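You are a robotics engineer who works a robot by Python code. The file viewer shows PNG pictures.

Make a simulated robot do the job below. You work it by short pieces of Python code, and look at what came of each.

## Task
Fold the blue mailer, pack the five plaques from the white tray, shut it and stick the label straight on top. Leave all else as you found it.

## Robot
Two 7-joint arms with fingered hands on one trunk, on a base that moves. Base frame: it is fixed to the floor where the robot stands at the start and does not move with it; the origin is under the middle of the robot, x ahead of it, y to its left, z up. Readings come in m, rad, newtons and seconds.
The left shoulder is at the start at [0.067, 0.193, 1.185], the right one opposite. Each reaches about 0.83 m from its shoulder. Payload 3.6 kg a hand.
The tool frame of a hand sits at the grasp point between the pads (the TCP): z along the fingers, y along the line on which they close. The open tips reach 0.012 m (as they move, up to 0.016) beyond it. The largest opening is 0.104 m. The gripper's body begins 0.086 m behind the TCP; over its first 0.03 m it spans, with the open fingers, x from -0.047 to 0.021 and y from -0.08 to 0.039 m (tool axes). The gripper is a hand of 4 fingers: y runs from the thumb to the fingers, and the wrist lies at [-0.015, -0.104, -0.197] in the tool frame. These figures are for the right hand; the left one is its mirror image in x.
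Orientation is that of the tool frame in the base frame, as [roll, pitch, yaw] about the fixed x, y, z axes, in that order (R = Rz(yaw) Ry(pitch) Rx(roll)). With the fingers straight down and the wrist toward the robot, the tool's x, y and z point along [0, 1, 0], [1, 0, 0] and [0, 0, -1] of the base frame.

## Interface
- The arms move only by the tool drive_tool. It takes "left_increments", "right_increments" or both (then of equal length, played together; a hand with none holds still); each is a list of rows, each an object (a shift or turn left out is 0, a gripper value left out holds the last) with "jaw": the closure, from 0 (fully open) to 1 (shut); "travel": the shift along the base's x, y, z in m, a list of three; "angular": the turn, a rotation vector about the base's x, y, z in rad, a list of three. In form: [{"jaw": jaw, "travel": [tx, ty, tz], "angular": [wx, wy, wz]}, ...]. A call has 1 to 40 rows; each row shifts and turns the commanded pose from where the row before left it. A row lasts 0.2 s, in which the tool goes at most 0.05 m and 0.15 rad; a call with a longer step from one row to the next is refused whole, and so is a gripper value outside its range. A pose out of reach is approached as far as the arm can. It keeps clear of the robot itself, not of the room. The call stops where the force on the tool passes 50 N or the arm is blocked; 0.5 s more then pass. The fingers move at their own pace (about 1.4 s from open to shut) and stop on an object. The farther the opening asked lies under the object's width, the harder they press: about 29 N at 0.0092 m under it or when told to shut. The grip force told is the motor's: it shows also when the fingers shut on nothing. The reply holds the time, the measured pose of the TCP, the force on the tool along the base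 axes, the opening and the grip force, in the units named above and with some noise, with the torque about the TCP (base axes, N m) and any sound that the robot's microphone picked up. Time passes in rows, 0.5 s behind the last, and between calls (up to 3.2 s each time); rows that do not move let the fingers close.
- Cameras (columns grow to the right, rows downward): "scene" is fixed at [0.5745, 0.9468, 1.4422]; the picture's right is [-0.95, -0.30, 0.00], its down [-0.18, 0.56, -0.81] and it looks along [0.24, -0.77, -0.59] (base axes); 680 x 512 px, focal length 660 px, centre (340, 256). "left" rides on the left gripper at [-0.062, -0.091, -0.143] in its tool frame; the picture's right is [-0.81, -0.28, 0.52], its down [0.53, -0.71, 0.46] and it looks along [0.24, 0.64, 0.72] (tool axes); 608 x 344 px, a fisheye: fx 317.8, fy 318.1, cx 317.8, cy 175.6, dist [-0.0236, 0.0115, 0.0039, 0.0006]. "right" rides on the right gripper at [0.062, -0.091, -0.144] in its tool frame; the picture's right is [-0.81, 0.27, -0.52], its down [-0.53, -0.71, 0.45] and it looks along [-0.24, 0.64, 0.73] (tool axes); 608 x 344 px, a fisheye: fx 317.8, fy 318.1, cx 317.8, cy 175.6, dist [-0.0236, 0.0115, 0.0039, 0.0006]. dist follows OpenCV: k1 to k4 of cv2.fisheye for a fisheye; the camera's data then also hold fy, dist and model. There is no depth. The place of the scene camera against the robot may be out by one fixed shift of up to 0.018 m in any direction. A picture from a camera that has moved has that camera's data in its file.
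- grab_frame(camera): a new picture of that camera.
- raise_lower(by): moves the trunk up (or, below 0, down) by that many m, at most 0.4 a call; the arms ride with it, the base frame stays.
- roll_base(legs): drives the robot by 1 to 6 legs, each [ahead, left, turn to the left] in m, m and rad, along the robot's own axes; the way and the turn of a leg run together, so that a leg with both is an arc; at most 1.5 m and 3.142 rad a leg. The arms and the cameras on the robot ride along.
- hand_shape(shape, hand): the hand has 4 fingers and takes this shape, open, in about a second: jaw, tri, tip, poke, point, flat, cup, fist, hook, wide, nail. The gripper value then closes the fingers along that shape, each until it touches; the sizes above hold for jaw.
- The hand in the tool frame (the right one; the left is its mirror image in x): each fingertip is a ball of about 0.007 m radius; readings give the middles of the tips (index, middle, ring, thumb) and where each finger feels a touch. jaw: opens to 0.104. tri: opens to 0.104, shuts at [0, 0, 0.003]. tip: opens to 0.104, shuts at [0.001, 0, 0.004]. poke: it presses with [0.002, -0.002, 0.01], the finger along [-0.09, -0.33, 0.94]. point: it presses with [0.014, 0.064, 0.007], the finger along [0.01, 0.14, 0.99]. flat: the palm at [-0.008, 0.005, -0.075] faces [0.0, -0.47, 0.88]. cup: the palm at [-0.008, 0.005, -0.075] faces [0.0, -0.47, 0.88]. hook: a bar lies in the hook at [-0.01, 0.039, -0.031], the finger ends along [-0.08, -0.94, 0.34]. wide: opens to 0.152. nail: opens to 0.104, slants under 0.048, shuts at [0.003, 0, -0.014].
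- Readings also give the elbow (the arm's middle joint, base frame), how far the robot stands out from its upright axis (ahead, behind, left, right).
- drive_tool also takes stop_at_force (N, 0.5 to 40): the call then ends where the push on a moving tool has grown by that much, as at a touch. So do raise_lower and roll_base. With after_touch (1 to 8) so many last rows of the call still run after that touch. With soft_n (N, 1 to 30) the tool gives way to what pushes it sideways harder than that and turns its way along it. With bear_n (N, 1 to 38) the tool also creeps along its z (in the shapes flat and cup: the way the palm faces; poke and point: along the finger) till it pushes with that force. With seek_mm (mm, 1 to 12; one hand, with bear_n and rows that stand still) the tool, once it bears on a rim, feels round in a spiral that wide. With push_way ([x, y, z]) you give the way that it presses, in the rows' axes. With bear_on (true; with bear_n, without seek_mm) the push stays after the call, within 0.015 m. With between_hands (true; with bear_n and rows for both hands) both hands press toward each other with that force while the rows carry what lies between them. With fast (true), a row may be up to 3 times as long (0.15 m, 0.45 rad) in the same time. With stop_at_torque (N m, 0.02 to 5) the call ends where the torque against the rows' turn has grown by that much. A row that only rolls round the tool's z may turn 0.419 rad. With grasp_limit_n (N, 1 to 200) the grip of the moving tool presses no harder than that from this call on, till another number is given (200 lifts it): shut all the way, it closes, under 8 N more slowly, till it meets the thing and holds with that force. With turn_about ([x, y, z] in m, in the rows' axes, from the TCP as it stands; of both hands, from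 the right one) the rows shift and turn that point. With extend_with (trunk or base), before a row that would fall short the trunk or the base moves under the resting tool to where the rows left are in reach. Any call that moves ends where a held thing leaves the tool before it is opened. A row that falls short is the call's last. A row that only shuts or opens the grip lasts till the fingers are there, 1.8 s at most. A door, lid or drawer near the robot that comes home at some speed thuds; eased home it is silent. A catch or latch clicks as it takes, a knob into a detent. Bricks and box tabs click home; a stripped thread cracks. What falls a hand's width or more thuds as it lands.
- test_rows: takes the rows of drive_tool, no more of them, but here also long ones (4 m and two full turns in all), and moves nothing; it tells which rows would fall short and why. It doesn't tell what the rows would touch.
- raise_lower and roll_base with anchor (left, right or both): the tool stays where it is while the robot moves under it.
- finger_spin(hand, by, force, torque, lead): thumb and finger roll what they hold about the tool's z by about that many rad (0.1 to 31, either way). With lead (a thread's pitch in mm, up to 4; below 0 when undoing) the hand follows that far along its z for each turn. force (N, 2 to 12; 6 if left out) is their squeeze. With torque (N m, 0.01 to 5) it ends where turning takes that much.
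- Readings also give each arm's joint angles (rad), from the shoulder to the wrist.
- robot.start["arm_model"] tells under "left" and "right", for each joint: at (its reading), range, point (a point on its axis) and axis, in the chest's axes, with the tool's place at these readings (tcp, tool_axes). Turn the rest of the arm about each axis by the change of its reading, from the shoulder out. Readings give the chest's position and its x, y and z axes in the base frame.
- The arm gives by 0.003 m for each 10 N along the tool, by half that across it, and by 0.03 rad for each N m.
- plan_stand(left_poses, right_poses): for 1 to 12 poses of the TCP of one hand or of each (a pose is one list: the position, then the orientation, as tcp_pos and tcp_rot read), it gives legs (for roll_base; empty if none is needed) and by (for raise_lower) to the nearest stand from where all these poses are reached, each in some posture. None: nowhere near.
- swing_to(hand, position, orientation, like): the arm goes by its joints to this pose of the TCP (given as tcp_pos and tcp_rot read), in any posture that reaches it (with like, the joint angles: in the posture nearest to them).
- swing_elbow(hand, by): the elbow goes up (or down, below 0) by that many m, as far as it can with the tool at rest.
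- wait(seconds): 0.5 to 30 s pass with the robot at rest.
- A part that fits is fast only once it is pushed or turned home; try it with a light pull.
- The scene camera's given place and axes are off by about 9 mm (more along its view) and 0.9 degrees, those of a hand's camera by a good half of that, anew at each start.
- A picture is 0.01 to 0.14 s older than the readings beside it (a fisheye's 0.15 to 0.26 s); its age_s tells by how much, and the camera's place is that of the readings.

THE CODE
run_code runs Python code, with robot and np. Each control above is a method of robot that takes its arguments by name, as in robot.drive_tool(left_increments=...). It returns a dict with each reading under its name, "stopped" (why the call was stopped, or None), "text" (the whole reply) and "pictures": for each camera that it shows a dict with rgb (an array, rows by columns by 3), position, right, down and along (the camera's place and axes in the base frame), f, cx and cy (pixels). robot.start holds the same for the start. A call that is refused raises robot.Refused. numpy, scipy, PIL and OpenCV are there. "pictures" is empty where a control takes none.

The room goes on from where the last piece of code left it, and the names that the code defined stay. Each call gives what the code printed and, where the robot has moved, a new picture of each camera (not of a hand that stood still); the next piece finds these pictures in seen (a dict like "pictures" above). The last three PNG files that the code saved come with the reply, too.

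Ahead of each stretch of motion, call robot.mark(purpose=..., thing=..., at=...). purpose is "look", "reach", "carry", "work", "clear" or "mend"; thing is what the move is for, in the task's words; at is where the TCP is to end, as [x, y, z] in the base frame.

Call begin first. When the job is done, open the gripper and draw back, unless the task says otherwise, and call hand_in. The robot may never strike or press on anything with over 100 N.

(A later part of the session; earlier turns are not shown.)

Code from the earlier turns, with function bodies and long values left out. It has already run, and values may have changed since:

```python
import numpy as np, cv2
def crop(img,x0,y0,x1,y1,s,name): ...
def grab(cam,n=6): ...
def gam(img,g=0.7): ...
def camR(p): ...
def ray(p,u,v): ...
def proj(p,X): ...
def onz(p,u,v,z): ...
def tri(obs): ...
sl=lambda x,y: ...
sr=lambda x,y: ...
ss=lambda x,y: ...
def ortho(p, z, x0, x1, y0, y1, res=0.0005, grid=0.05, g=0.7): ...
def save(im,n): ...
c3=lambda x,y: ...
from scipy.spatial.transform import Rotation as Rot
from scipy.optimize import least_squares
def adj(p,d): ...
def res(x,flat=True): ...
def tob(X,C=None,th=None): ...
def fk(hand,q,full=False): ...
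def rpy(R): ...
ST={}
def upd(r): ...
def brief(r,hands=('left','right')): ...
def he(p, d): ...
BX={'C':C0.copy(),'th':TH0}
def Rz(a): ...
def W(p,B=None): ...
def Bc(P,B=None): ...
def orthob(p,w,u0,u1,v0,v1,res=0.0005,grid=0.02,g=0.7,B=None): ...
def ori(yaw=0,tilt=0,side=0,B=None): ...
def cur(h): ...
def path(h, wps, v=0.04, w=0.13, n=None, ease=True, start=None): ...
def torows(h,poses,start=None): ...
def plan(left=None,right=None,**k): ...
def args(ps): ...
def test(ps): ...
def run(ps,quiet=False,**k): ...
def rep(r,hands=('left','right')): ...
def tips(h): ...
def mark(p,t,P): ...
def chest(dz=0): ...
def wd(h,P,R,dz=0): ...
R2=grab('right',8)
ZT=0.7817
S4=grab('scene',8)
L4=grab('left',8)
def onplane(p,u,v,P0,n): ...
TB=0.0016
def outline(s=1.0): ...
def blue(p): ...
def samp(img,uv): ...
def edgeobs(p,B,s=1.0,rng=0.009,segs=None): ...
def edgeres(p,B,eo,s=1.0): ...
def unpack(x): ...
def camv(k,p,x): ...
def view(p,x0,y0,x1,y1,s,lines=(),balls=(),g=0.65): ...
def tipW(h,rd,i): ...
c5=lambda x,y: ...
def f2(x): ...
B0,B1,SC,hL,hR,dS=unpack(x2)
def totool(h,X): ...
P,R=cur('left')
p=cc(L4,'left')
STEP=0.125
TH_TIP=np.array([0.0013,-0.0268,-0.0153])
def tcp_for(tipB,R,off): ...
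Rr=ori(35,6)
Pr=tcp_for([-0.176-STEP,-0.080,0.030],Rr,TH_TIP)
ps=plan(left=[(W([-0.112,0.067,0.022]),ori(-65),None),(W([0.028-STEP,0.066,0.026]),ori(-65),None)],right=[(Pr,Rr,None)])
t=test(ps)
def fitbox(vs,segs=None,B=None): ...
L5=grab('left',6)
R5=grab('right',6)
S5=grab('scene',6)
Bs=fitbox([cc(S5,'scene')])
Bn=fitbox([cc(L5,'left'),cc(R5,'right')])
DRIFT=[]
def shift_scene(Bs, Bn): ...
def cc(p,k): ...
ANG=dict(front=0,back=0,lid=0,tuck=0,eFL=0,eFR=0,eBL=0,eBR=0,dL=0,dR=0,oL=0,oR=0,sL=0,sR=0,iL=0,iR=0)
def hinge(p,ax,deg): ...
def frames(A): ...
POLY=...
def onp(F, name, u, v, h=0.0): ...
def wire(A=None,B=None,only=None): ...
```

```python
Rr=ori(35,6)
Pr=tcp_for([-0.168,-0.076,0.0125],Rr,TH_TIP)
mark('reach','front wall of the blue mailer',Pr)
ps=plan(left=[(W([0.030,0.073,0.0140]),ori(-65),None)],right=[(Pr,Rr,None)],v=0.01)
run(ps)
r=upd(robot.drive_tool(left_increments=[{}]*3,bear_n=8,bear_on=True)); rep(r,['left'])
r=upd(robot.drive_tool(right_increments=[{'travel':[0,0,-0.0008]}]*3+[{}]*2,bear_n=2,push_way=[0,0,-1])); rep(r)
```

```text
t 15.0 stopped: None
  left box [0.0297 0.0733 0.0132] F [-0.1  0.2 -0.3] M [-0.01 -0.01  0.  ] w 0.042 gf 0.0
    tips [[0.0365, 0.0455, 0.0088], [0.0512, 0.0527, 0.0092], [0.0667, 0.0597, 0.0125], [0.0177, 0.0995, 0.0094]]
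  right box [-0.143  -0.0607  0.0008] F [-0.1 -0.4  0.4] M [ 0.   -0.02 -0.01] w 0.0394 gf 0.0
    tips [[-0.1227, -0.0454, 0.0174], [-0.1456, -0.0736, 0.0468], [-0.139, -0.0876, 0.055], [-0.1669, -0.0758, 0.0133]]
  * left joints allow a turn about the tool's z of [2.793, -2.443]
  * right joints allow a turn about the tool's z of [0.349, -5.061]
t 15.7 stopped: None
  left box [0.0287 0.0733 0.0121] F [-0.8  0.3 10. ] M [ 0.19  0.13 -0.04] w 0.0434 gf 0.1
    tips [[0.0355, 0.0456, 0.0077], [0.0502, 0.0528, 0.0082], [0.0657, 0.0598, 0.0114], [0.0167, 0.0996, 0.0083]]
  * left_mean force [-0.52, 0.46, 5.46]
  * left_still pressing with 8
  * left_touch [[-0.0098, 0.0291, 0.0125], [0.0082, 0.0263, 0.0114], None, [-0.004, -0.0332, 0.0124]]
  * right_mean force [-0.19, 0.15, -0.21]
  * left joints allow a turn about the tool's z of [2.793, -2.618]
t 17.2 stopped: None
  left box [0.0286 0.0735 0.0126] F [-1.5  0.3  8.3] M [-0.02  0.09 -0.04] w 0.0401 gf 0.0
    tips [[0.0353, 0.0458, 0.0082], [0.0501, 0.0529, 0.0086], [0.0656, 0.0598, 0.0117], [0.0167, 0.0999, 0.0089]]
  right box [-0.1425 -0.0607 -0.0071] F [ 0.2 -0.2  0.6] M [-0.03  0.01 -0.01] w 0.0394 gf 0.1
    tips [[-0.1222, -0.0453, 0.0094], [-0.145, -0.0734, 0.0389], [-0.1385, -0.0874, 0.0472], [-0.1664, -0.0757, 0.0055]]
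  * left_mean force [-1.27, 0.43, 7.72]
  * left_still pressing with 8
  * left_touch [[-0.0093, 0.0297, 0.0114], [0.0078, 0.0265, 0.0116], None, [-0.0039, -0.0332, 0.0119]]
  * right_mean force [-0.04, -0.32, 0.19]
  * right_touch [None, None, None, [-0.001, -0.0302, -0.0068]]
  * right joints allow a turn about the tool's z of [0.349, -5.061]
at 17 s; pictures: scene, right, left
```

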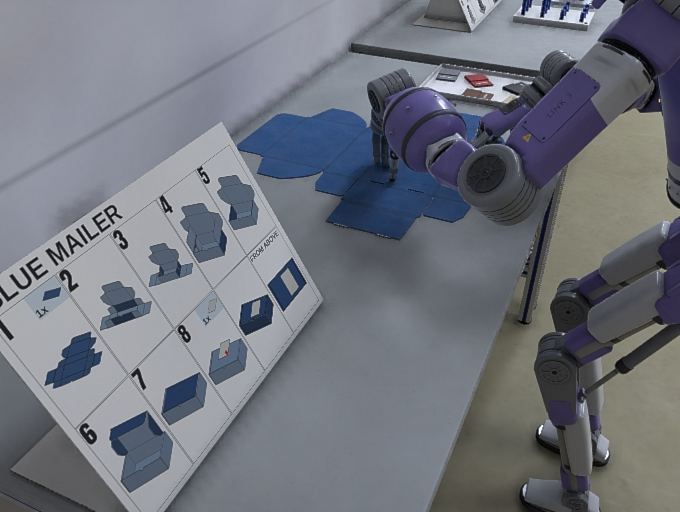

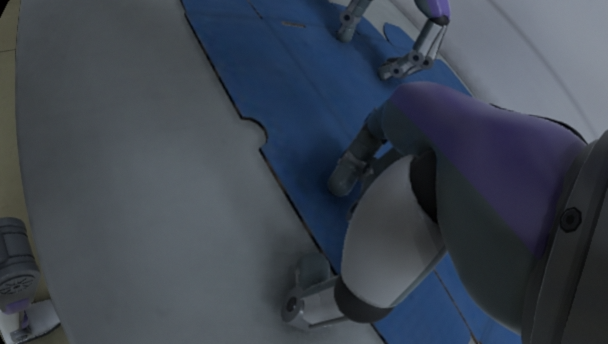

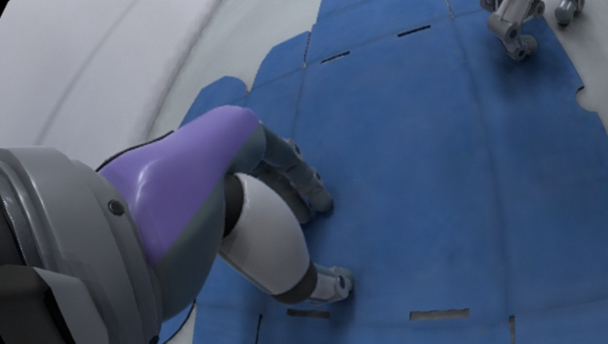

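```python
R6=grab('right',8);L6=grab('left',8)
a=view(cc(R6,'right'),270,150,390,335,6,balls=W(tips('right'))[[0,3]],g=0.5)
save(a,'a.png')
save(view(cc(L6,'left'),470,0,608,100,8,g=0.5),'b.png')
r=robot.grab_frame(camera='right'); print(r.keys())
```

```text
dict_keys(['stopped', 'text', 'taken', 'pictures'])
at 17 s; pictures: a.png, b.png
```

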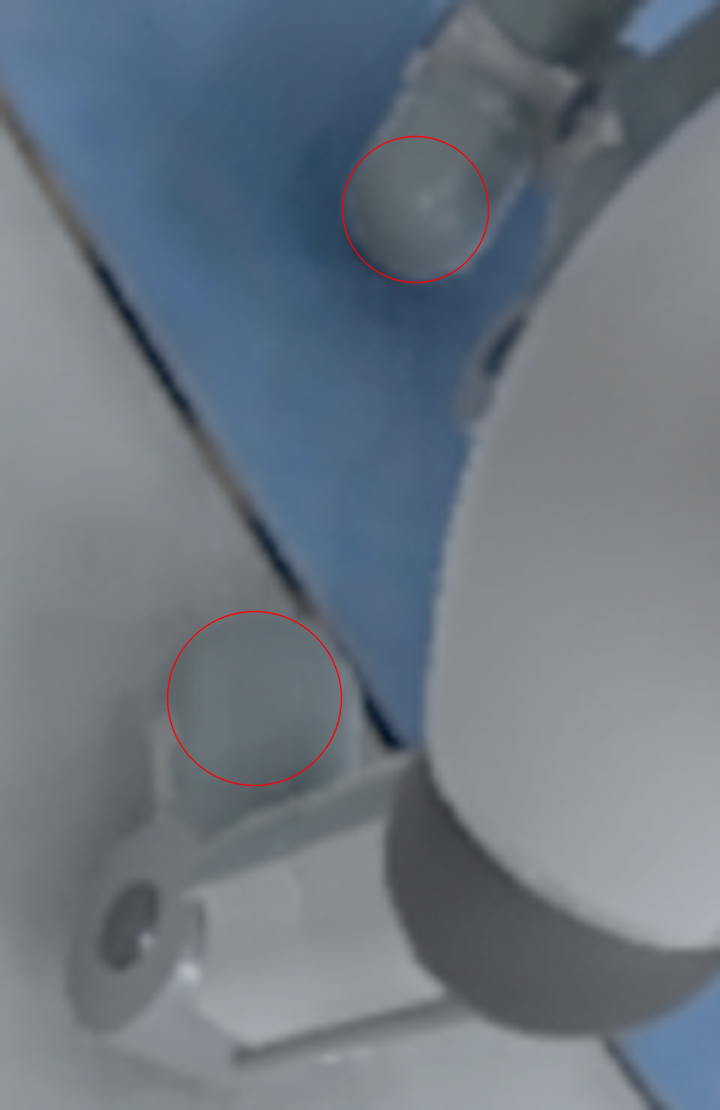

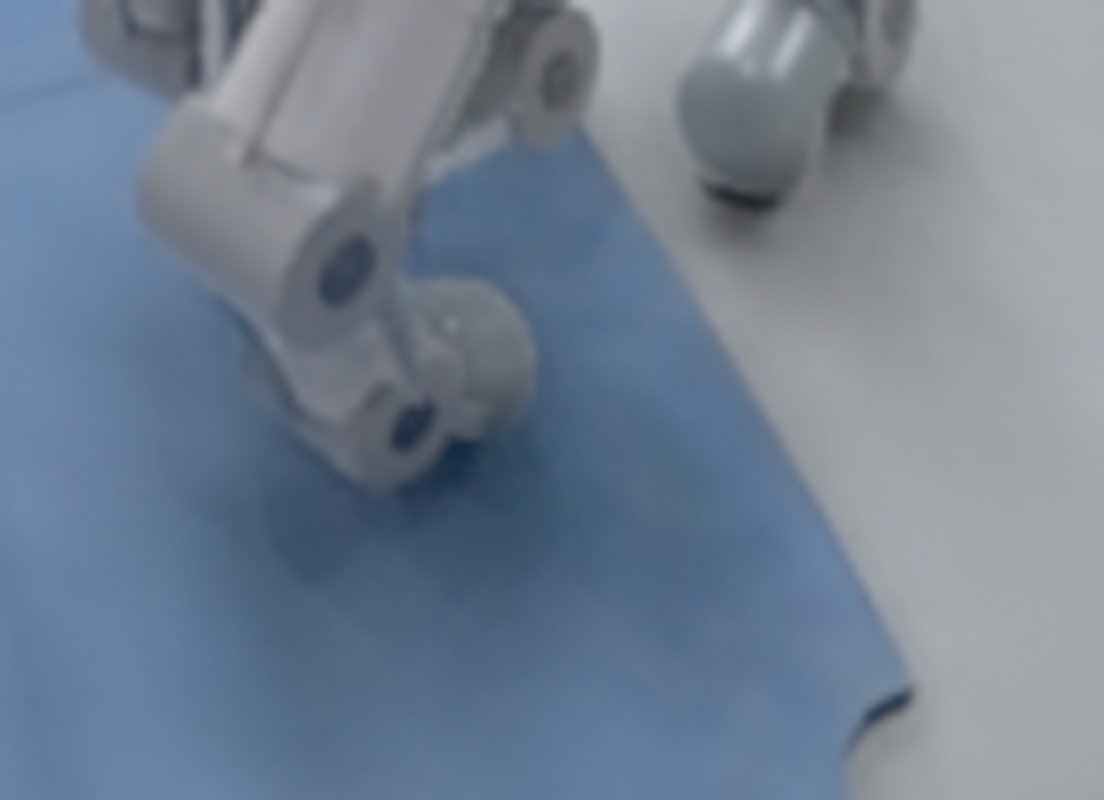

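```python
def bv(v): return [float(a) for a in Rz(BX['th'])@np.array(v,float)]
mark('work','front wall of the blue mailer',W([-0.02,-0.07,0.05]))
r=upd(robot.drive_tool(right_increments=[{'travel':bv([0.001,0,0])}]*10,bear_n=2,push_way=[0,0,-1],stop_at_force=3)); rep(r)
L6=grab('left',8);save(view(cc(L6,'left'),470,0,608,100,8,g=0.5),'b.png')
```

```text
t 18.5 stopped: stopped in row 5 (right hand): the force on the tool changed by as much as was asked; the commanded pose now lies on the row's line, as far along as the tool got
  left box [0.0299 0.0719 0.0135] F [1.5 0.1 7.4] M [-0.02  0.05  0.03] w 0.0415 gf 0.0
    tips [[0.0367, 0.0441, 0.0092], [0.0522, 0.0512, 0.0097], [0.0669, 0.0584, 0.0128], [0.0178, 0.0969, 0.0098]]
  right box [-0.1403 -0.0615 -0.005 ] F [ 0.2 -0.1  1. ] M [-0.01  0.04 -0.01] w 0.0411 gf 0.0
    tips [[-0.12, -0.0462, 0.0115], [-0.1428, -0.0742, 0.041], [-0.1362, -0.0883, 0.0493], [-0.1658, -0.0761, 0.0068]]
  * left_still pressing with 8
  * left_touch [[-0.0097, 0.029, 0.0122], [0.0067, 0.0257, 0.0117], None, [-0.0035, -0.0318, 0.0117]]
  * right_touch [None, None, None, [-0.0018, -0.0299, -0.0066]]
  * right joints allow a turn about the tool's z of [0.349, -5.061]
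  * stopped in row 5 (right hand) the force on the tool changed by as much as was asked; the commanded pose now lies on the row's line, as far along as the tool got
at 19 s; pictures: scene, b.png
```

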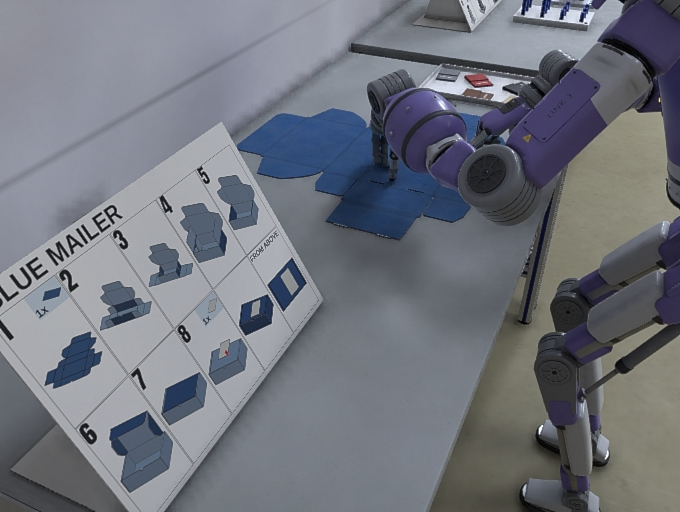

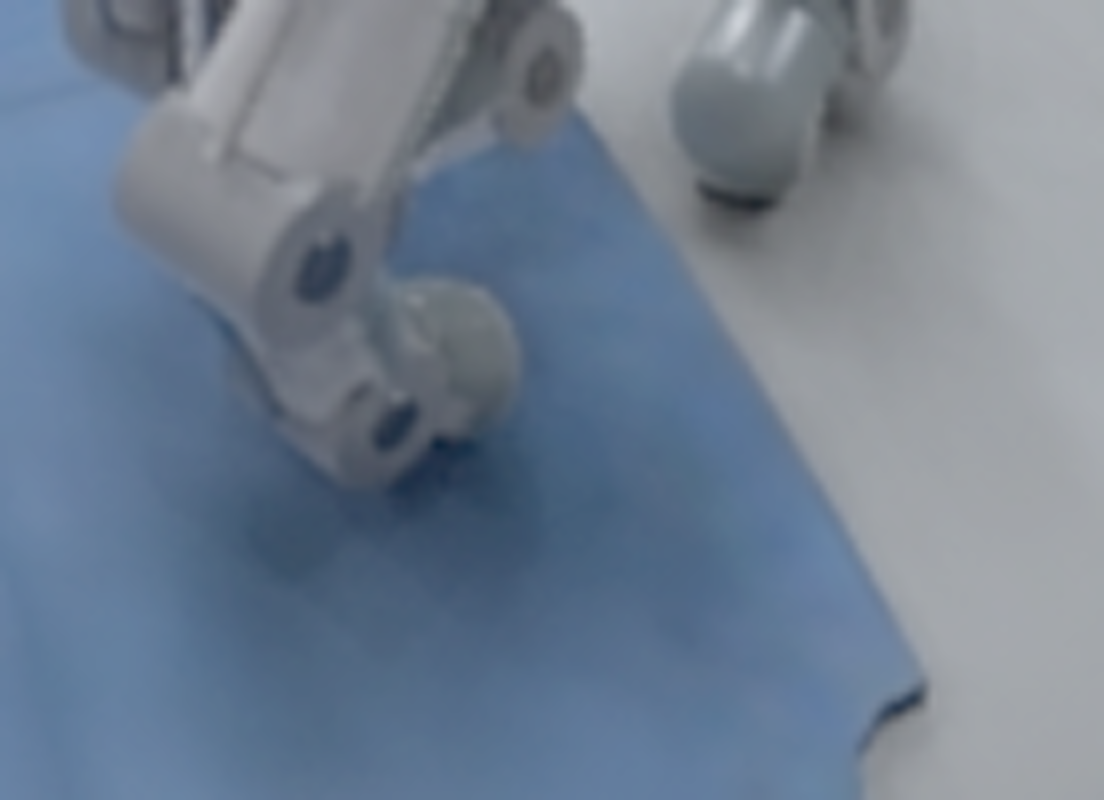

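```python
r=upd(robot.drive_tool(right_increments=[{'travel':bv([0.0012,0,0.0002])}]+[{'travel':bv([0.0012,0,0])}]*7,stop_at_force=3)); rep(r)
L6=grab('left',8);save(view(cc(L6,'left'),470,0,608,100,8,g=0.5),'b.png')
```

```text
t 21.0 stopped: stopped in row 8 (right hand): the force on the tool changed by as much as was asked; the commanded pose now lies on the row's line, as far along as the tool got
  left box [0.03   0.0722 0.0132] F [ 0.6 -0.8  7.8] M [-0.22 -0.01  0.03] w 0.0426 gf 0.0
    tips [[0.0368, 0.0444, 0.0088], [0.052, 0.0517, 0.0092], [0.0671, 0.0586, 0.0125], [0.017, 0.1006, 0.0102]]
  right box [-0.1321 -0.0599 -0.0055] F [0.2 0.7 0.8] M [ 0.   -0.03  0.01] w 0.0411 gf 0.1
    tips [[-0.1118, -0.0446, 0.0111], [-0.1347, -0.0728, 0.0405], [-0.1282, -0.0868, 0.0487], [-0.1575, -0.0746, 0.0062]]
  * left_still pressing with 8
  * left_touch [[-0.0101, 0.03, 0.0115], None, None, [-0.0033, -0.035, 0.0116]]
  * right_touch [None, None, None, [-0.0017, -0.0218, -0.0071]]
  * right joints allow a turn about the tool's z of [0.524, -5.061]
  * stopped in row 8 (right hand) the force on the tool changed by as much as was asked; the commanded pose now lies on the row's line, as far along as the tool got
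at 21 s; pictures: scene, right, b.png
```

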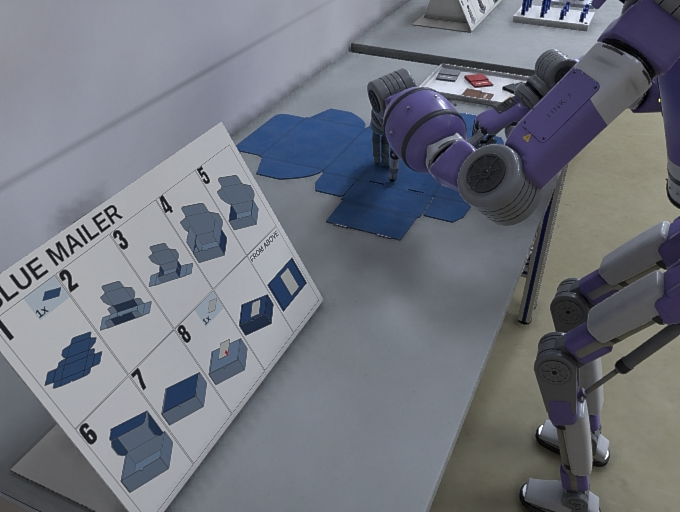

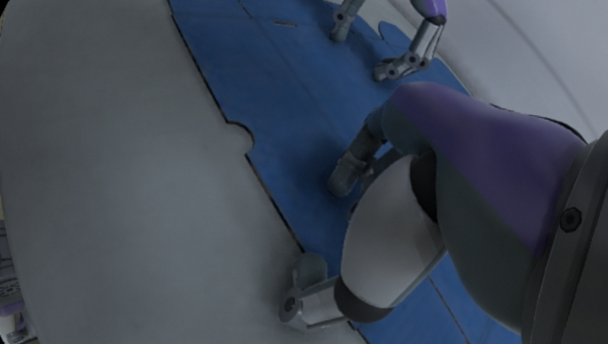

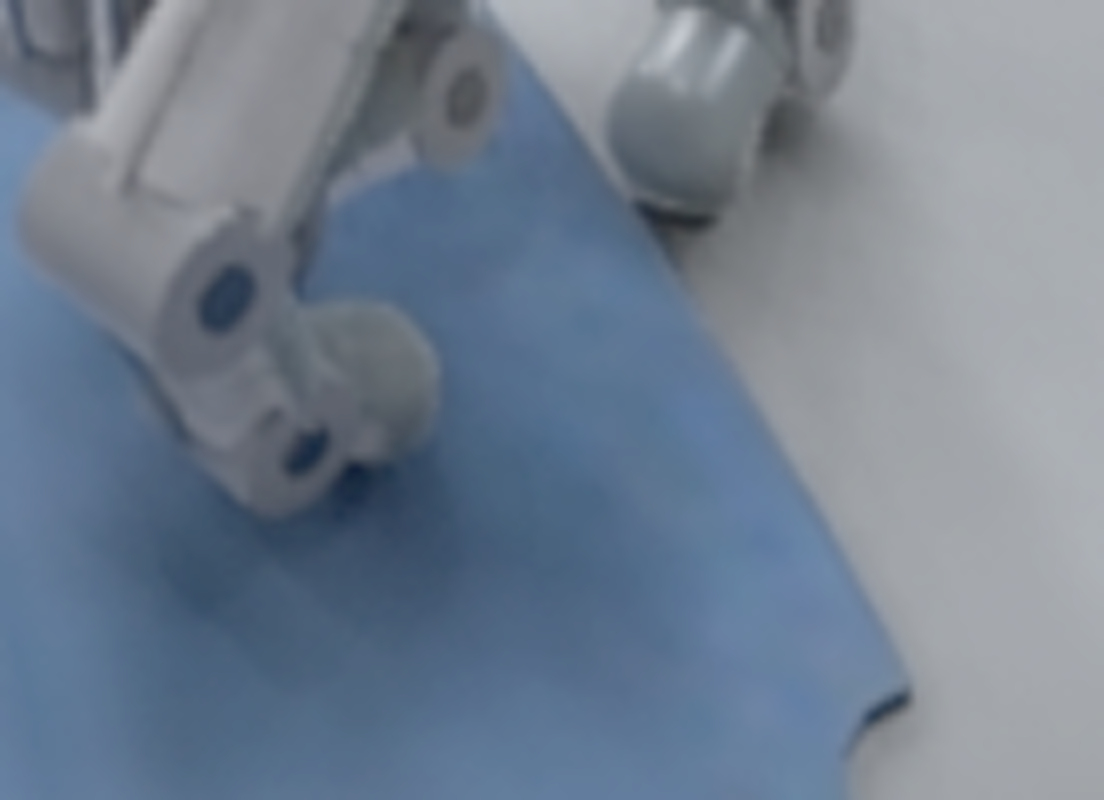

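```python
Lw=0.079
def arc_rows(hs,pre,extra,dirv,L=Lw):
    rows=[{'travel':bv(np.array(dirv)*pre)}]; p0=np.zeros(3)
    for i,h in enumerate(hs):
        p=np.array(dirv)*(L-np.sqrt(L*L-h*h)+extra*(i+1)/len(hs))+[0,0,h]
        rows.append({'travel':bv(p-p0)});p0=p
    return rows
r=upd(robot.drive_tool(right_increments=arc_rows([0.001,0.003,0.006,0.011,0.018],0.0012,0.0008,[1,0,0]))); rep(r)
L6=grab('left',4);save(view(cc(L6,'left'),430,0,608,140,6,g=0.5),'b.png')
```

```text
t 22.7 stopped: None
  left box [0.0288 0.073  0.0129] F [-0.   1.2  8.1] M [-0.09  0.01 -0.01] w 0.0411 gf 0.1
    tips [[0.0355, 0.0453, 0.0083], [0.05, 0.0527, 0.009], [0.0658, 0.0594, 0.012], [0.0165, 0.0989, 0.0096]]
  right box [-0.1287 -0.0613  0.0109] F [-0.6 -0.6 -0.3] M [ 0.02 -0.02 -0.01] w 0.0405 gf 0.0
    tips [[-0.1084, -0.046, 0.0275], [-0.1313, -0.0742, 0.0569], [-0.1248, -0.0882, 0.0651], [-0.1529, -0.0767, 0.0229]]
  * left_still pressing with 8
  * left_touch [[-0.0101, 0.029, 0.0123], [0.0076, 0.0258, 0.0119], None, [-0.0039, -0.0326, 0.0118]]
  * right joints allow a turn about the tool's z of [0.524, -5.061]
at 23 s; pictures: scene, right, b.png
```

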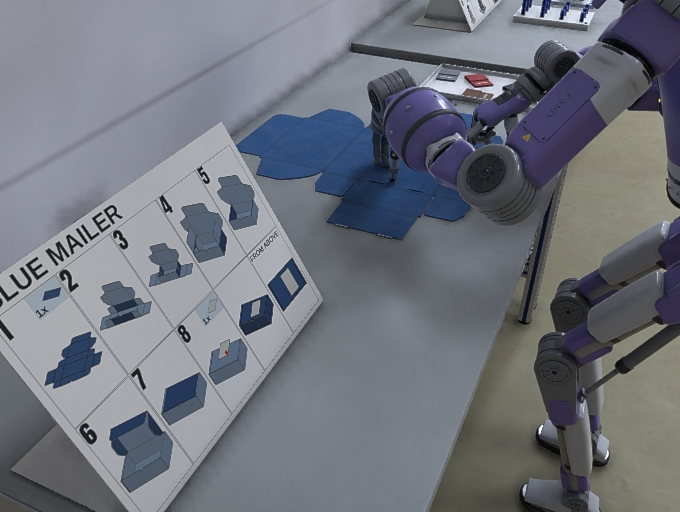

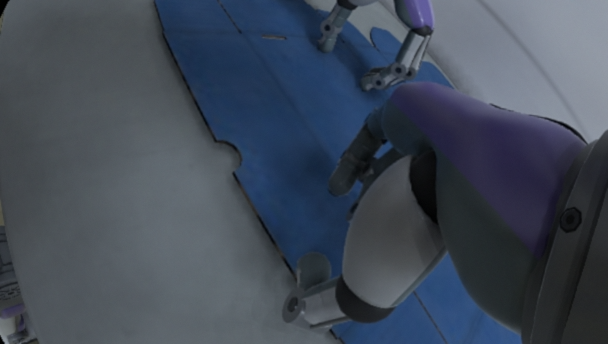

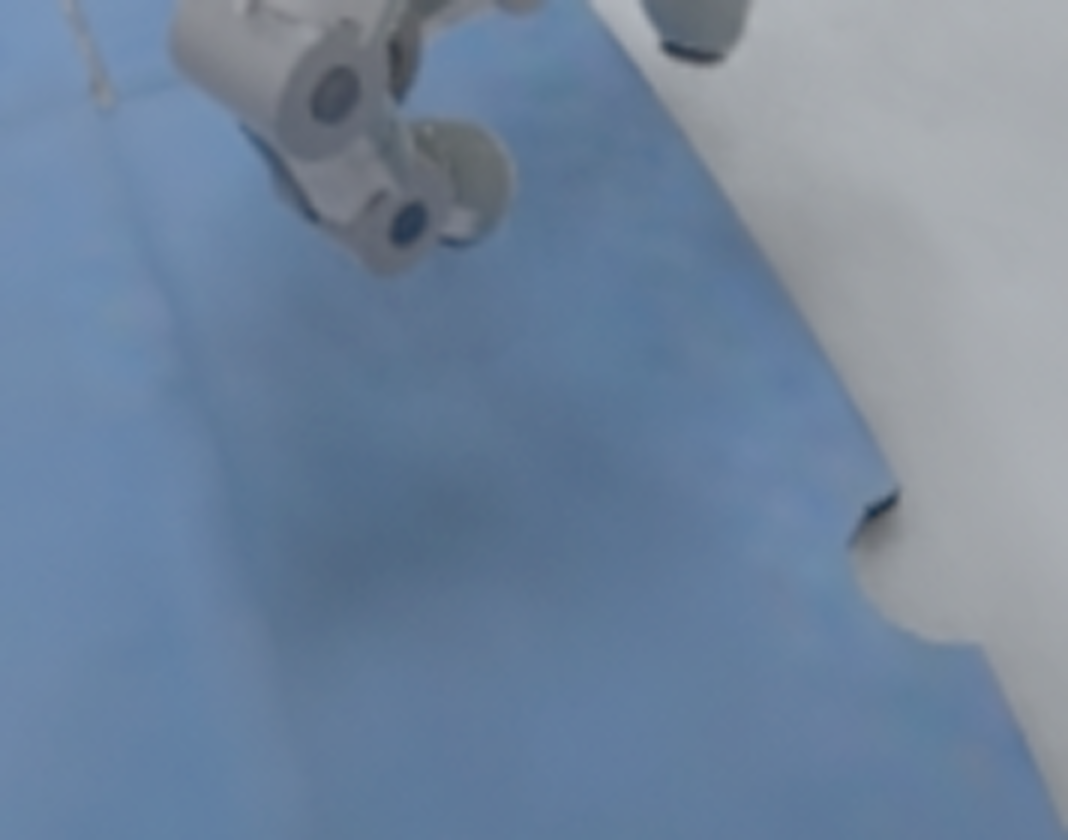

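```python
R7=grab('right',8);L7=grab('left',8);S7=grab('scene',8)
segs_nf=[s_ for s_ in outline() if s_[0][0]>-0.08 and s_[1][0]>-0.08]
segs_f=[s_ for s_ in outline() if s_[0][0]<-0.08]
fitbox([cc(L7,'left')],segs_nf);fitbox([cc(S7,'scene')],segs_nf);fitbox([cc(S7,'scene')],segs_f)
fitbox([cc(R7,'right')],segs_f);fitbox([cc(L7,'left')],segs_f)
save(np.hstack([view(cc(R6,'right'),140,0,330,300,3.5,g=0.5),view(cc(R7,'right'),140,0,330,300,3.5,g=0.5)]),'a.png')
save(np.hstack([view(S5,400,170,480,235,8),view(S7,400,170,480,235,8)]),'b.png')
```

```text
[24] 0.13 shift [ 0.0048 -0.0002] 0.72
[69] 0.15 shift [0.0023 0.0003] 0.99
[10] 0.26 shift [-0.0001 -0.0025] 0.13
[13] 0.91 shift [ 0.0039 -0.0122] 1.64
[5] 0.16 shift [ 0.0043 -0.0616] 0.23
at 23 s; pictures: a.png, b.png
```

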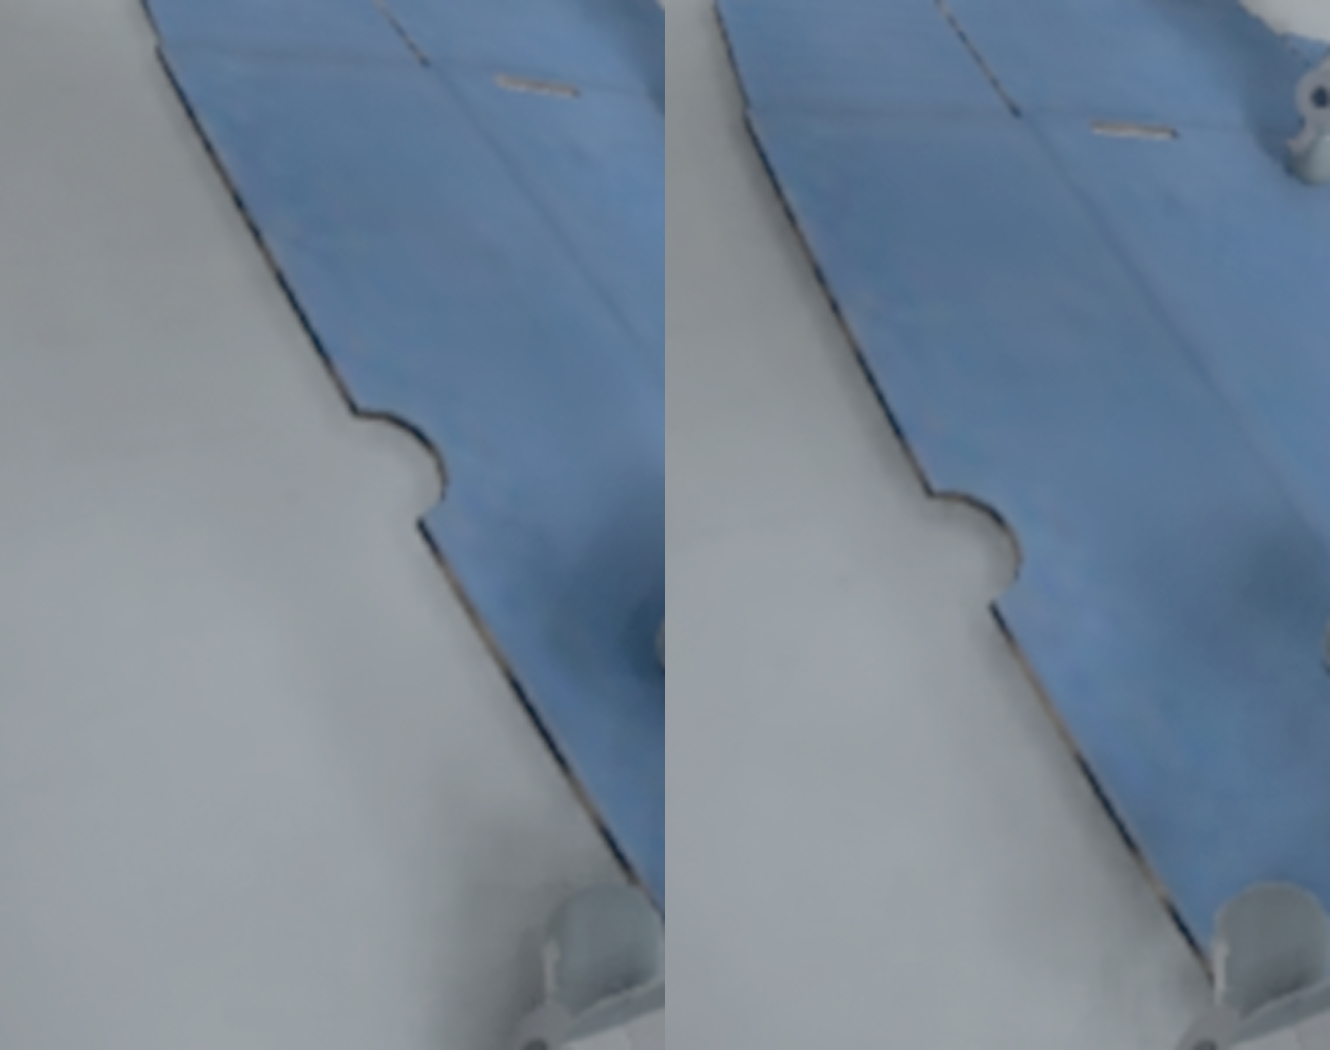

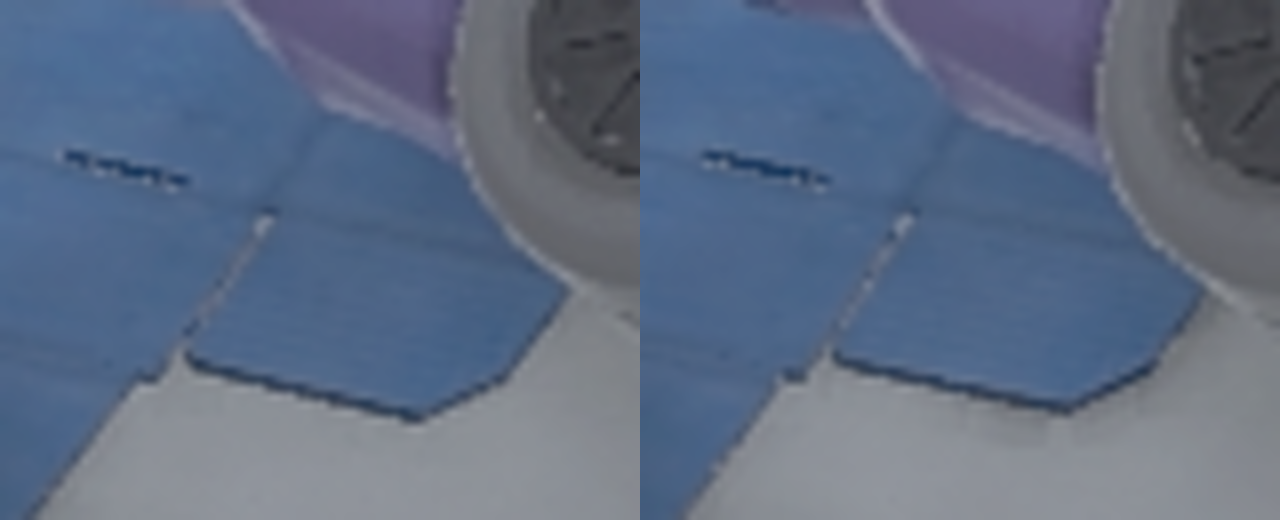

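```python
BX.update(fitbox([cc(L7,'left'),cc(S7,'scene')],segs_nf))
print(tips('right'))
mark('mend','front wall of the blue mailer',W([-0.135,-0.04,-0.005]))
r=upd(robot.drive_tool(left_increments=[{}]*2,bear_n=16,bear_on=True))
Rr=ori(32,6); TH_TIP=np.array([0.0013,-0.0275,-0.0150])
ps=plan(right=[(tcp_for([-0.168,-0.062,0.014],Rr,TH_TIP),Rr,None),(tcp_for([-0.166,-0.050,0.0068],Rr,TH_TIP),Rr,None)],v=0.009)
run(ps)
r=upd(robot.drive_tool(right_increments=[{'travel':bv([0.0015,0,0])}]*8,stop_at_force=2)); rep(r)
L6=grab('left',4);save(view(cc(L6,'left'),430,0,608,140,6,g=0.5),'b.png')
```

```text
[25, 71] 0.36 shift [ 0.0031 -0.0006] 1.13
[[-0.1123 -0.0431  0.0275]
 [-0.1359 -0.0709  0.0569]
 [-0.1296 -0.085   0.0651]
 [-0.1575 -0.073   0.0229]]
t 24.7 stopped: None
  right box [-0.1401 -0.0352 -0.0038] F [ 0.   0.5 -1. ] M [-0.05 -0.03  0.  ] w 0.0405 gf 0.0
    tips [[-0.119, -0.021, 0.0129], [-0.1434, -0.0482, 0.0421], [-0.1375, -0.0626, 0.0502], [-0.1651, -0.0494, 0.0081]]
  * left_still pressing with 16
  * left_touch [[-0.0101, 0.0288, 0.0127], [0.009, 0.0265, 0.0117], None, [-0.0048, -0.0317, 0.0119]]
  * right joints allow a turn about the tool's z of [0.349, -5.061]
t 26.5 stopped: stopped in row 7 (right hand): the force on the tool changed by as much as was asked; the commanded pose now lies on the row's line, as far along as the tool got
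  left box [0.0283 0.0738 0.0135] F [-1.9 -0.9 15.8] M [0.15 0.17 0.1 ] w 0.0427 gf 0.1
    tips [[0.0342, 0.0458, 0.0096], [0.0502, 0.0528, 0.0098], [0.0651, 0.0595, 0.0127], [0.0168, 0.1001, 0.0108]]
  right box [-0.1345 -0.0358 -0.0038] F [-0.1  0.4  0. ] M [ 0.02  0.   -0.04] w 0.0412 gf 0.0
    tips [[-0.1134, -0.0217, 0.0129], [-0.1378, -0.0488, 0.0421], [-0.132, -0.0633, 0.0502], [-0.1603, -0.0504, 0.0076]]
  * left_still pressing with 16
  * left_touch [[-0.0094, 0.0298, 0.0115], [0.0066, 0.0258, 0.0126], None, [-0.0042, -0.0321, 0.0118]]
  * right_touch [None, None, None, [-0.0016, -0.0217, -0.0062]]
  * right joints allow a turn about the tool's z of [0.349, -5.061]
  * stopped in row 7 (right hand) the force on the tool changed by as much as was asked; the commanded pose now lies on the row's line, as far along as the tool got
at 26 s; pictures: scene, right, b.png
```

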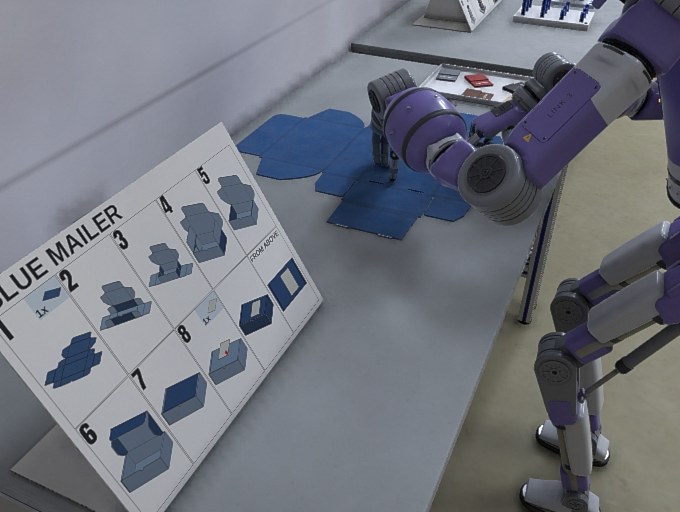

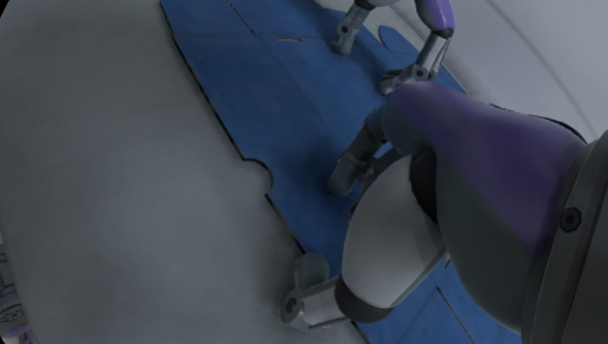

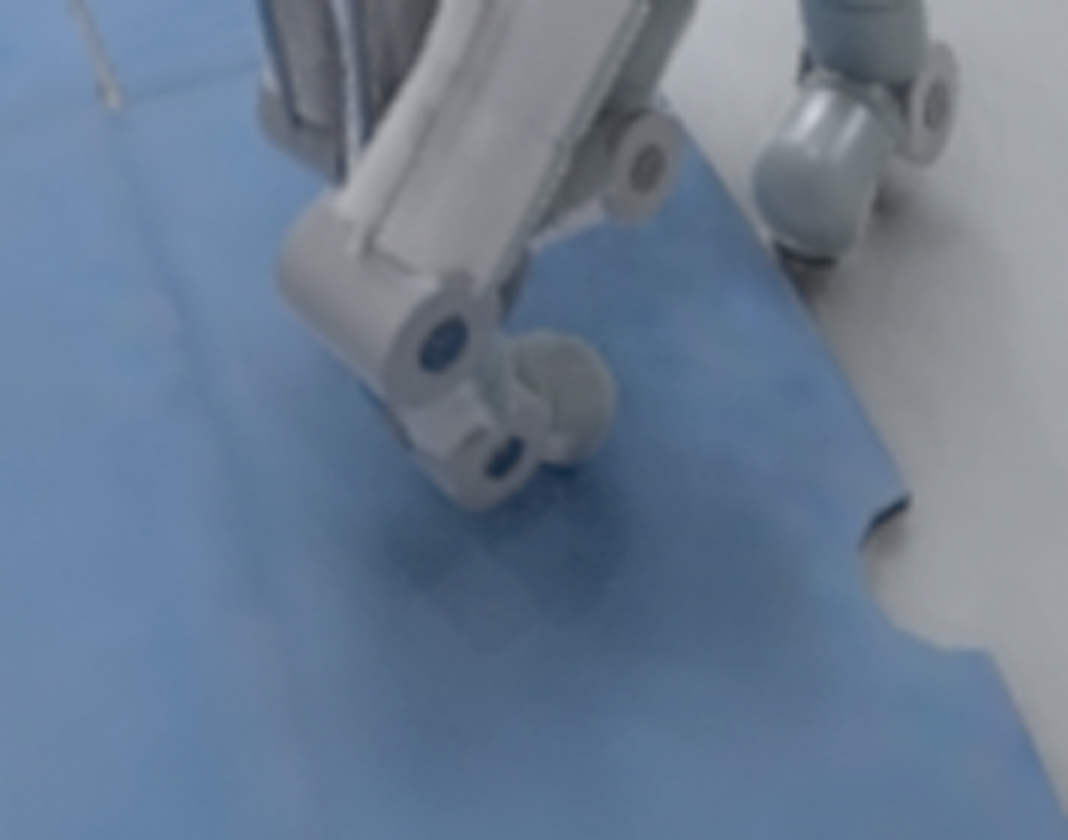

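```python
mark('work','front wall of the blue mailer',W([-0.02,-0.05,0.05]))
rows=[{}]+arc_rows([0.001,0.003,0.006,0.010,0.015,0.021,0.027,0.033],0.0,0.0,[1,0,0])[1:]
r=upd(robot.drive_tool(right_increments=rows,bear_n=2.5,push_way=bv([1,0,0]))); rep(r)
L6=grab('left',4);save(view(cc(L6,'left'),400,0,608,200,5,g=0.5),'b.png')
```

```text
t 28.8 stopped: None
  left box [0.0279 0.0724 0.0133] F [-1.4 -0.8 16.4] M [0.28 0.24 0.06] w 0.0409 gf 0.0
    tips [[0.035, 0.045, 0.0092], [0.05, 0.0514, 0.0092], [0.0647, 0.0581, 0.0124], [0.0164, 0.0987, 0.0107]]
  right box [-0.1223 -0.0365  0.0285] F [-0.2  0.3 -0.2] M [ 0.01 -0.01  0.02] w 0.0407 gf 0.0
    tips [[-0.1012, -0.0223, 0.0452], [-0.1255, -0.0495, 0.0744], [-0.1197, -0.0639, 0.0825], [-0.1472, -0.05, 0.0399]]
  * left_still pressing with 16
  * left_touch [[-0.0085, 0.0303, 0.0126], [0.0073, 0.0272, 0.0121], None, [-0.0035, -0.0317, 0.0126]]
  * right joints allow a turn about the tool's z of [0.349, -5.236]
at 29 s; pictures: scene, right, b.png
```

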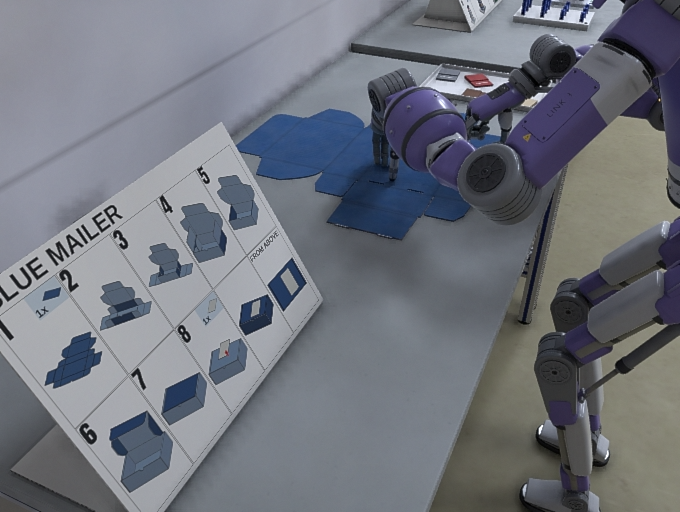

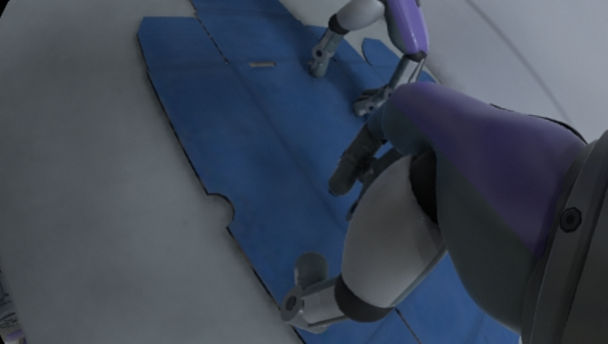

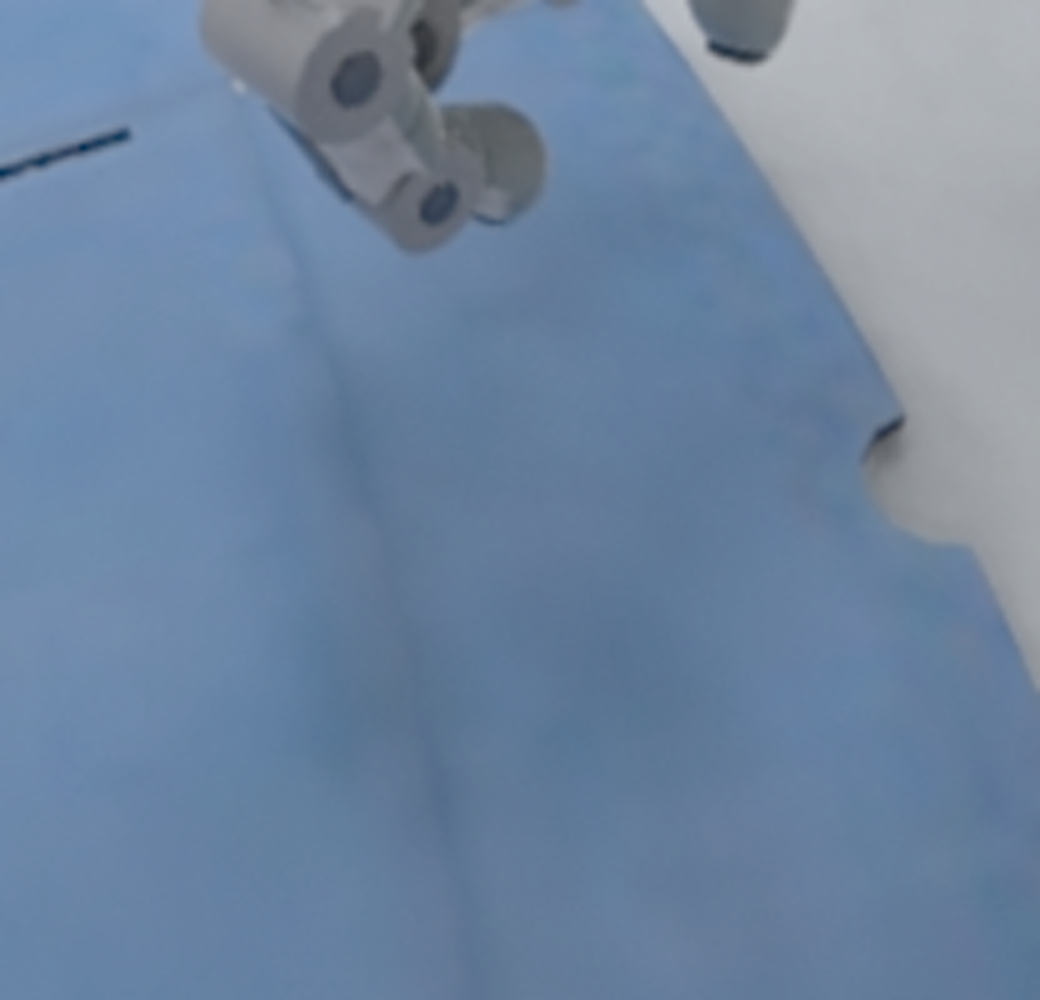

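```python
R8=grab('right',8);L8=grab('left',8);S8=grab('scene',12)
Bt=fitbox([cc(L8,'left'),cc(S8,'scene'),cc(R8,'right')],segs_nf)
def wallangle(p,B):
    eo=edgeobs(p,B,SC,0.009,segs_f)
    if not eo: return
    q=np.array([e[0] for e in eo]);n=np.array([e[1] for e in eo]);uv=np.array([e[2] for e in eo])
    cam=Bc(p['position'],B); h=np.where(((cam[:2]-q)*n).sum(1)>0,-TB/2,TB/2)
    def f(x):
        F=frames(dict(ANG,front=x[0]))
        a=proj(p,W(np.array([onp(F,'front',*qq,hh) for qq,hh in zip(q,h)]),B)); b=proj(p,W(np.array([onp(F,'front',qq[0]-nn[1]*.002,qq[1]+nn[0]*.002,hh) for qq,nn,hh in zip(q,n,h)]),B))
        d=b-a;d/=np.linalg.norm(d,axis=1)[:,None]; return (uv-a)[:,0]*d[:,1]-(uv-a)[:,1]*d[:,0]
    so=least_squares(f,[1.],loss='soft_l1'); return len(eo),so.x.round(2),f(so.x).std().round(2)
print([wallangle(cc(p,k),Bt) for p,k in((R8,'right'),(L8,'left'),(S8,'scene'))])
print([wallangle(cc(p,k),BX) for p,k in((R7,'right'),(L7,'left'),(S7,'scene'))])
print([wallangle(cc(p,k),Bn) for p,k in((R5,'right'),(L5,'left'),(S5,'scene'))])
save(np.hstack([view(S7,400,170,480,235,8),view(S8,400,170,480,235,8)]),'b.png')
```

```text
[25, 69, 6] 0.39 shift [-0.      0.0008] -0.01
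[(16, array([1.94]), np.float64(0.78)), (6, array([-0.64]), np.float64(0.17)), (11, array([0.19]), np.float64(0.41))]
[(14, array([0.16]), np.float64(1.03)), (6, array([0.01]), np.float64(0.21)), (11, array([-0.1]), np.float64(0.26))]
[(16, array([-0.27]), np.float64(0.31)), (5, array([-0.67]), np.float64(0.22)), (9, array([0.11]), np.float64(0.15))]
at 29 s; pictures: b.png
```

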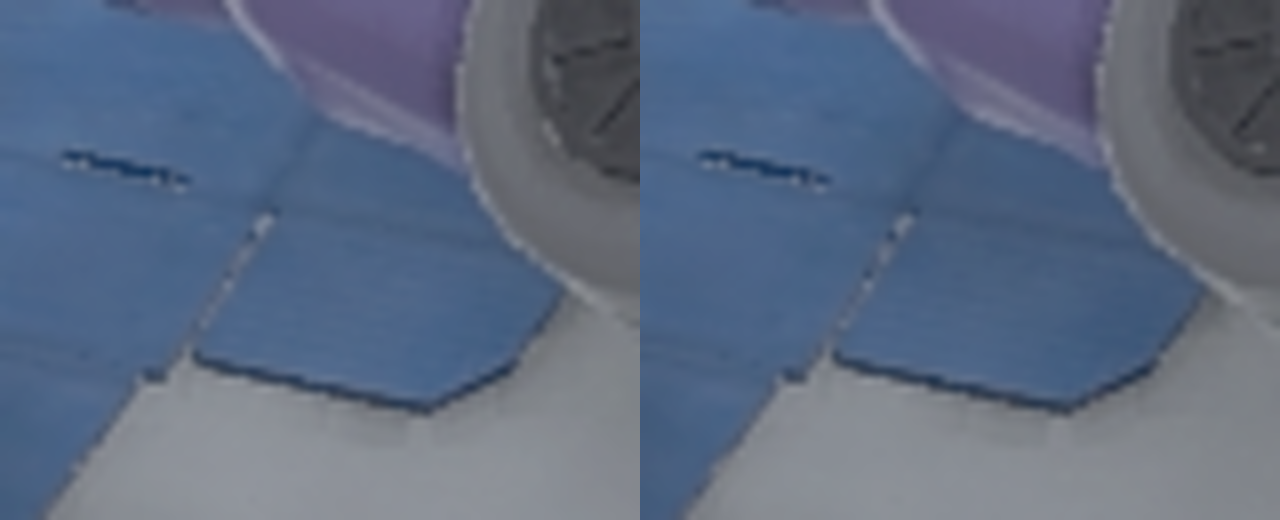

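```python
BX.update(Bt)
Rr=ori(25,6)
mark('mend','front wall of the blue mailer',tcp_for([-0.160,0.032,0.006],Rr,TH_TIP))
ps=plan(right=[(tcp_for([-0.163,0.005,0.024],Rr,TH_TIP),Rr,None),(tcp_for([-0.1655,0.032,0.0085],Rr,TH_TIP),Rr,None)],v=0.02)
t=test(ps)
if 'every row' in t:
    run(ps)
    r=upd(robot.drive_tool(right_increments=[{'travel':[0,0,-0.0008]}]*7,stop_at_force=1.5)); rep(r,['right'])
```

```text
{'right': 6} every row is in reach
right fingertips at the last pose, as now bent (base frame): [[0.676, -0.211, 0.795], [0.647, -0.231, 0.825], [0.649, -0.248, 0.833], [0.625, -0.227, 0.791]]
t 31.1 stopped: None
  right box [-0.1398  0.0458 -0.0037] F [ 0.6  1.3 -0.5] M [0. 0. 0.] w 0.0407 gf 0.1
    tips [[-0.1171, 0.0576, 0.0127], [-0.1442, 0.0337, 0.0424], [-0.14, 0.0188, 0.0506], [-0.166, 0.0354, 0.0079]]
  * left_still pressing with 16
  * left_touch [[-0.0099, 0.0291, 0.0115], [0.007, 0.0272, 0.0117], None, [-0.0031, -0.033, 0.012]]
  * right joints allow a turn about the tool's z of [0.175, -3.142]
t 32.7 stopped: stopped in row 5 (right hand): the force on the tool changed by as much as was asked; the commanded pose now lies on the row's line, as far along as the tool got
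  right box [-0.1379  0.0443 -0.0057] F [ 0.7 -0.5  0.1] M [ 0.01 -0.01  0.02] w 0.0407 gf 0.1
    tips [[-0.1152, 0.056, 0.0107], [-0.1423, 0.0322, 0.0404], [-0.1382, 0.0172, 0.0486], [-0.1656, 0.0335, 0.0061]]
  * left_still pressing with 16
  * left_touch [[-0.0101, 0.0286, 0.0121], None, None, [-0.0054, -0.0323, 0.0113]]
  * right joints allow a turn about the tool's z of [0.175, -3.142]
  * stopped in row 5 (right hand) the force on the tool changed by as much as was asked; the commanded pose now lies on the row's line, as far along as the tool got
at 33 s; pictures: scene, right
```

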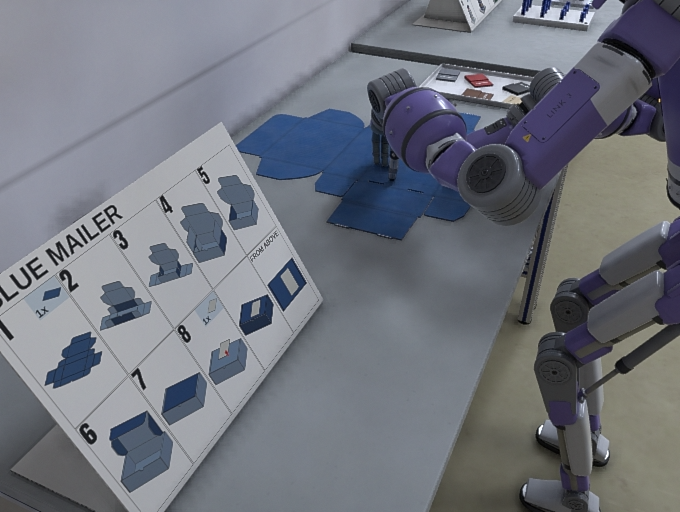

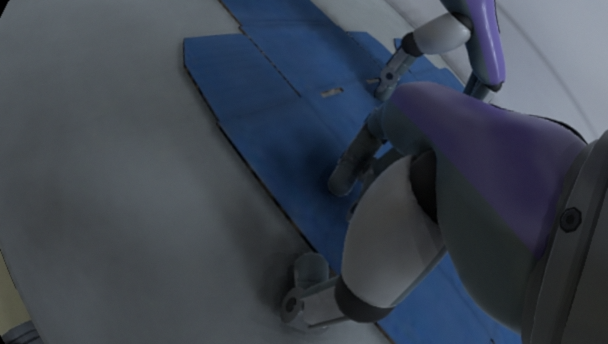

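```python
mark('work','front wall of the blue mailer',W([-0.02,-0.04,0.05]))
r=upd(robot.drive_tool(right_increments=[{'travel':bv([0.002,0,-0.0004])},{'travel':bv([0.002,0,0])},{'travel':bv([0.002,0,0])},{'travel':bv([0.0018,0,0])},{},{}])); rep(r)
L6=grab('left',6);print(proj(cc(L6,'left'),W(tips('right')[3])));save(view(cc(L6,'left'),470,60,608,260,6,g=0.5),'b.png')
```

```text
t 34.4 stopped: None
  left box [0.0288 0.0714 0.0135] F [-0.2  0.9 17.2] M [0.01 0.1  0.  ] w 0.0414 gf 0.1
    tips [[0.0342, 0.0436, 0.0099], [0.0504, 0.0506, 0.0091], [0.0655, 0.057, 0.013], [0.0174, 0.0978, 0.0107]]
  right box [-0.1317  0.0448 -0.0061] F [-3.6 -0.8 -0.9] M [-0.01 -0.01 -0.01] w 0.0409 gf 0.2
    tips [[-0.109, 0.0566, 0.0103], [-0.1362, 0.0327, 0.04], [-0.132, 0.0178, 0.0482], [-0.1604, 0.0333, 0.0056]]
  * left_mean force [0.02, 0.6, 16.67]
  * left_still pressing with 16
  * left_touch [[-0.0097, 0.0286, 0.0112], None, None, [-0.0032, -0.0323, 0.0116]]
  * right_mean force [-3.21, -0.06, 0.08]
  * right_touch [None, None, None, [-0.0004, -0.0231, -0.0067]]
  * right joints allow a turn about the tool's z of [0.175, -3.142]
[613.4141 125.6496]
at 34 s; pictures: scene, right, b.png
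```

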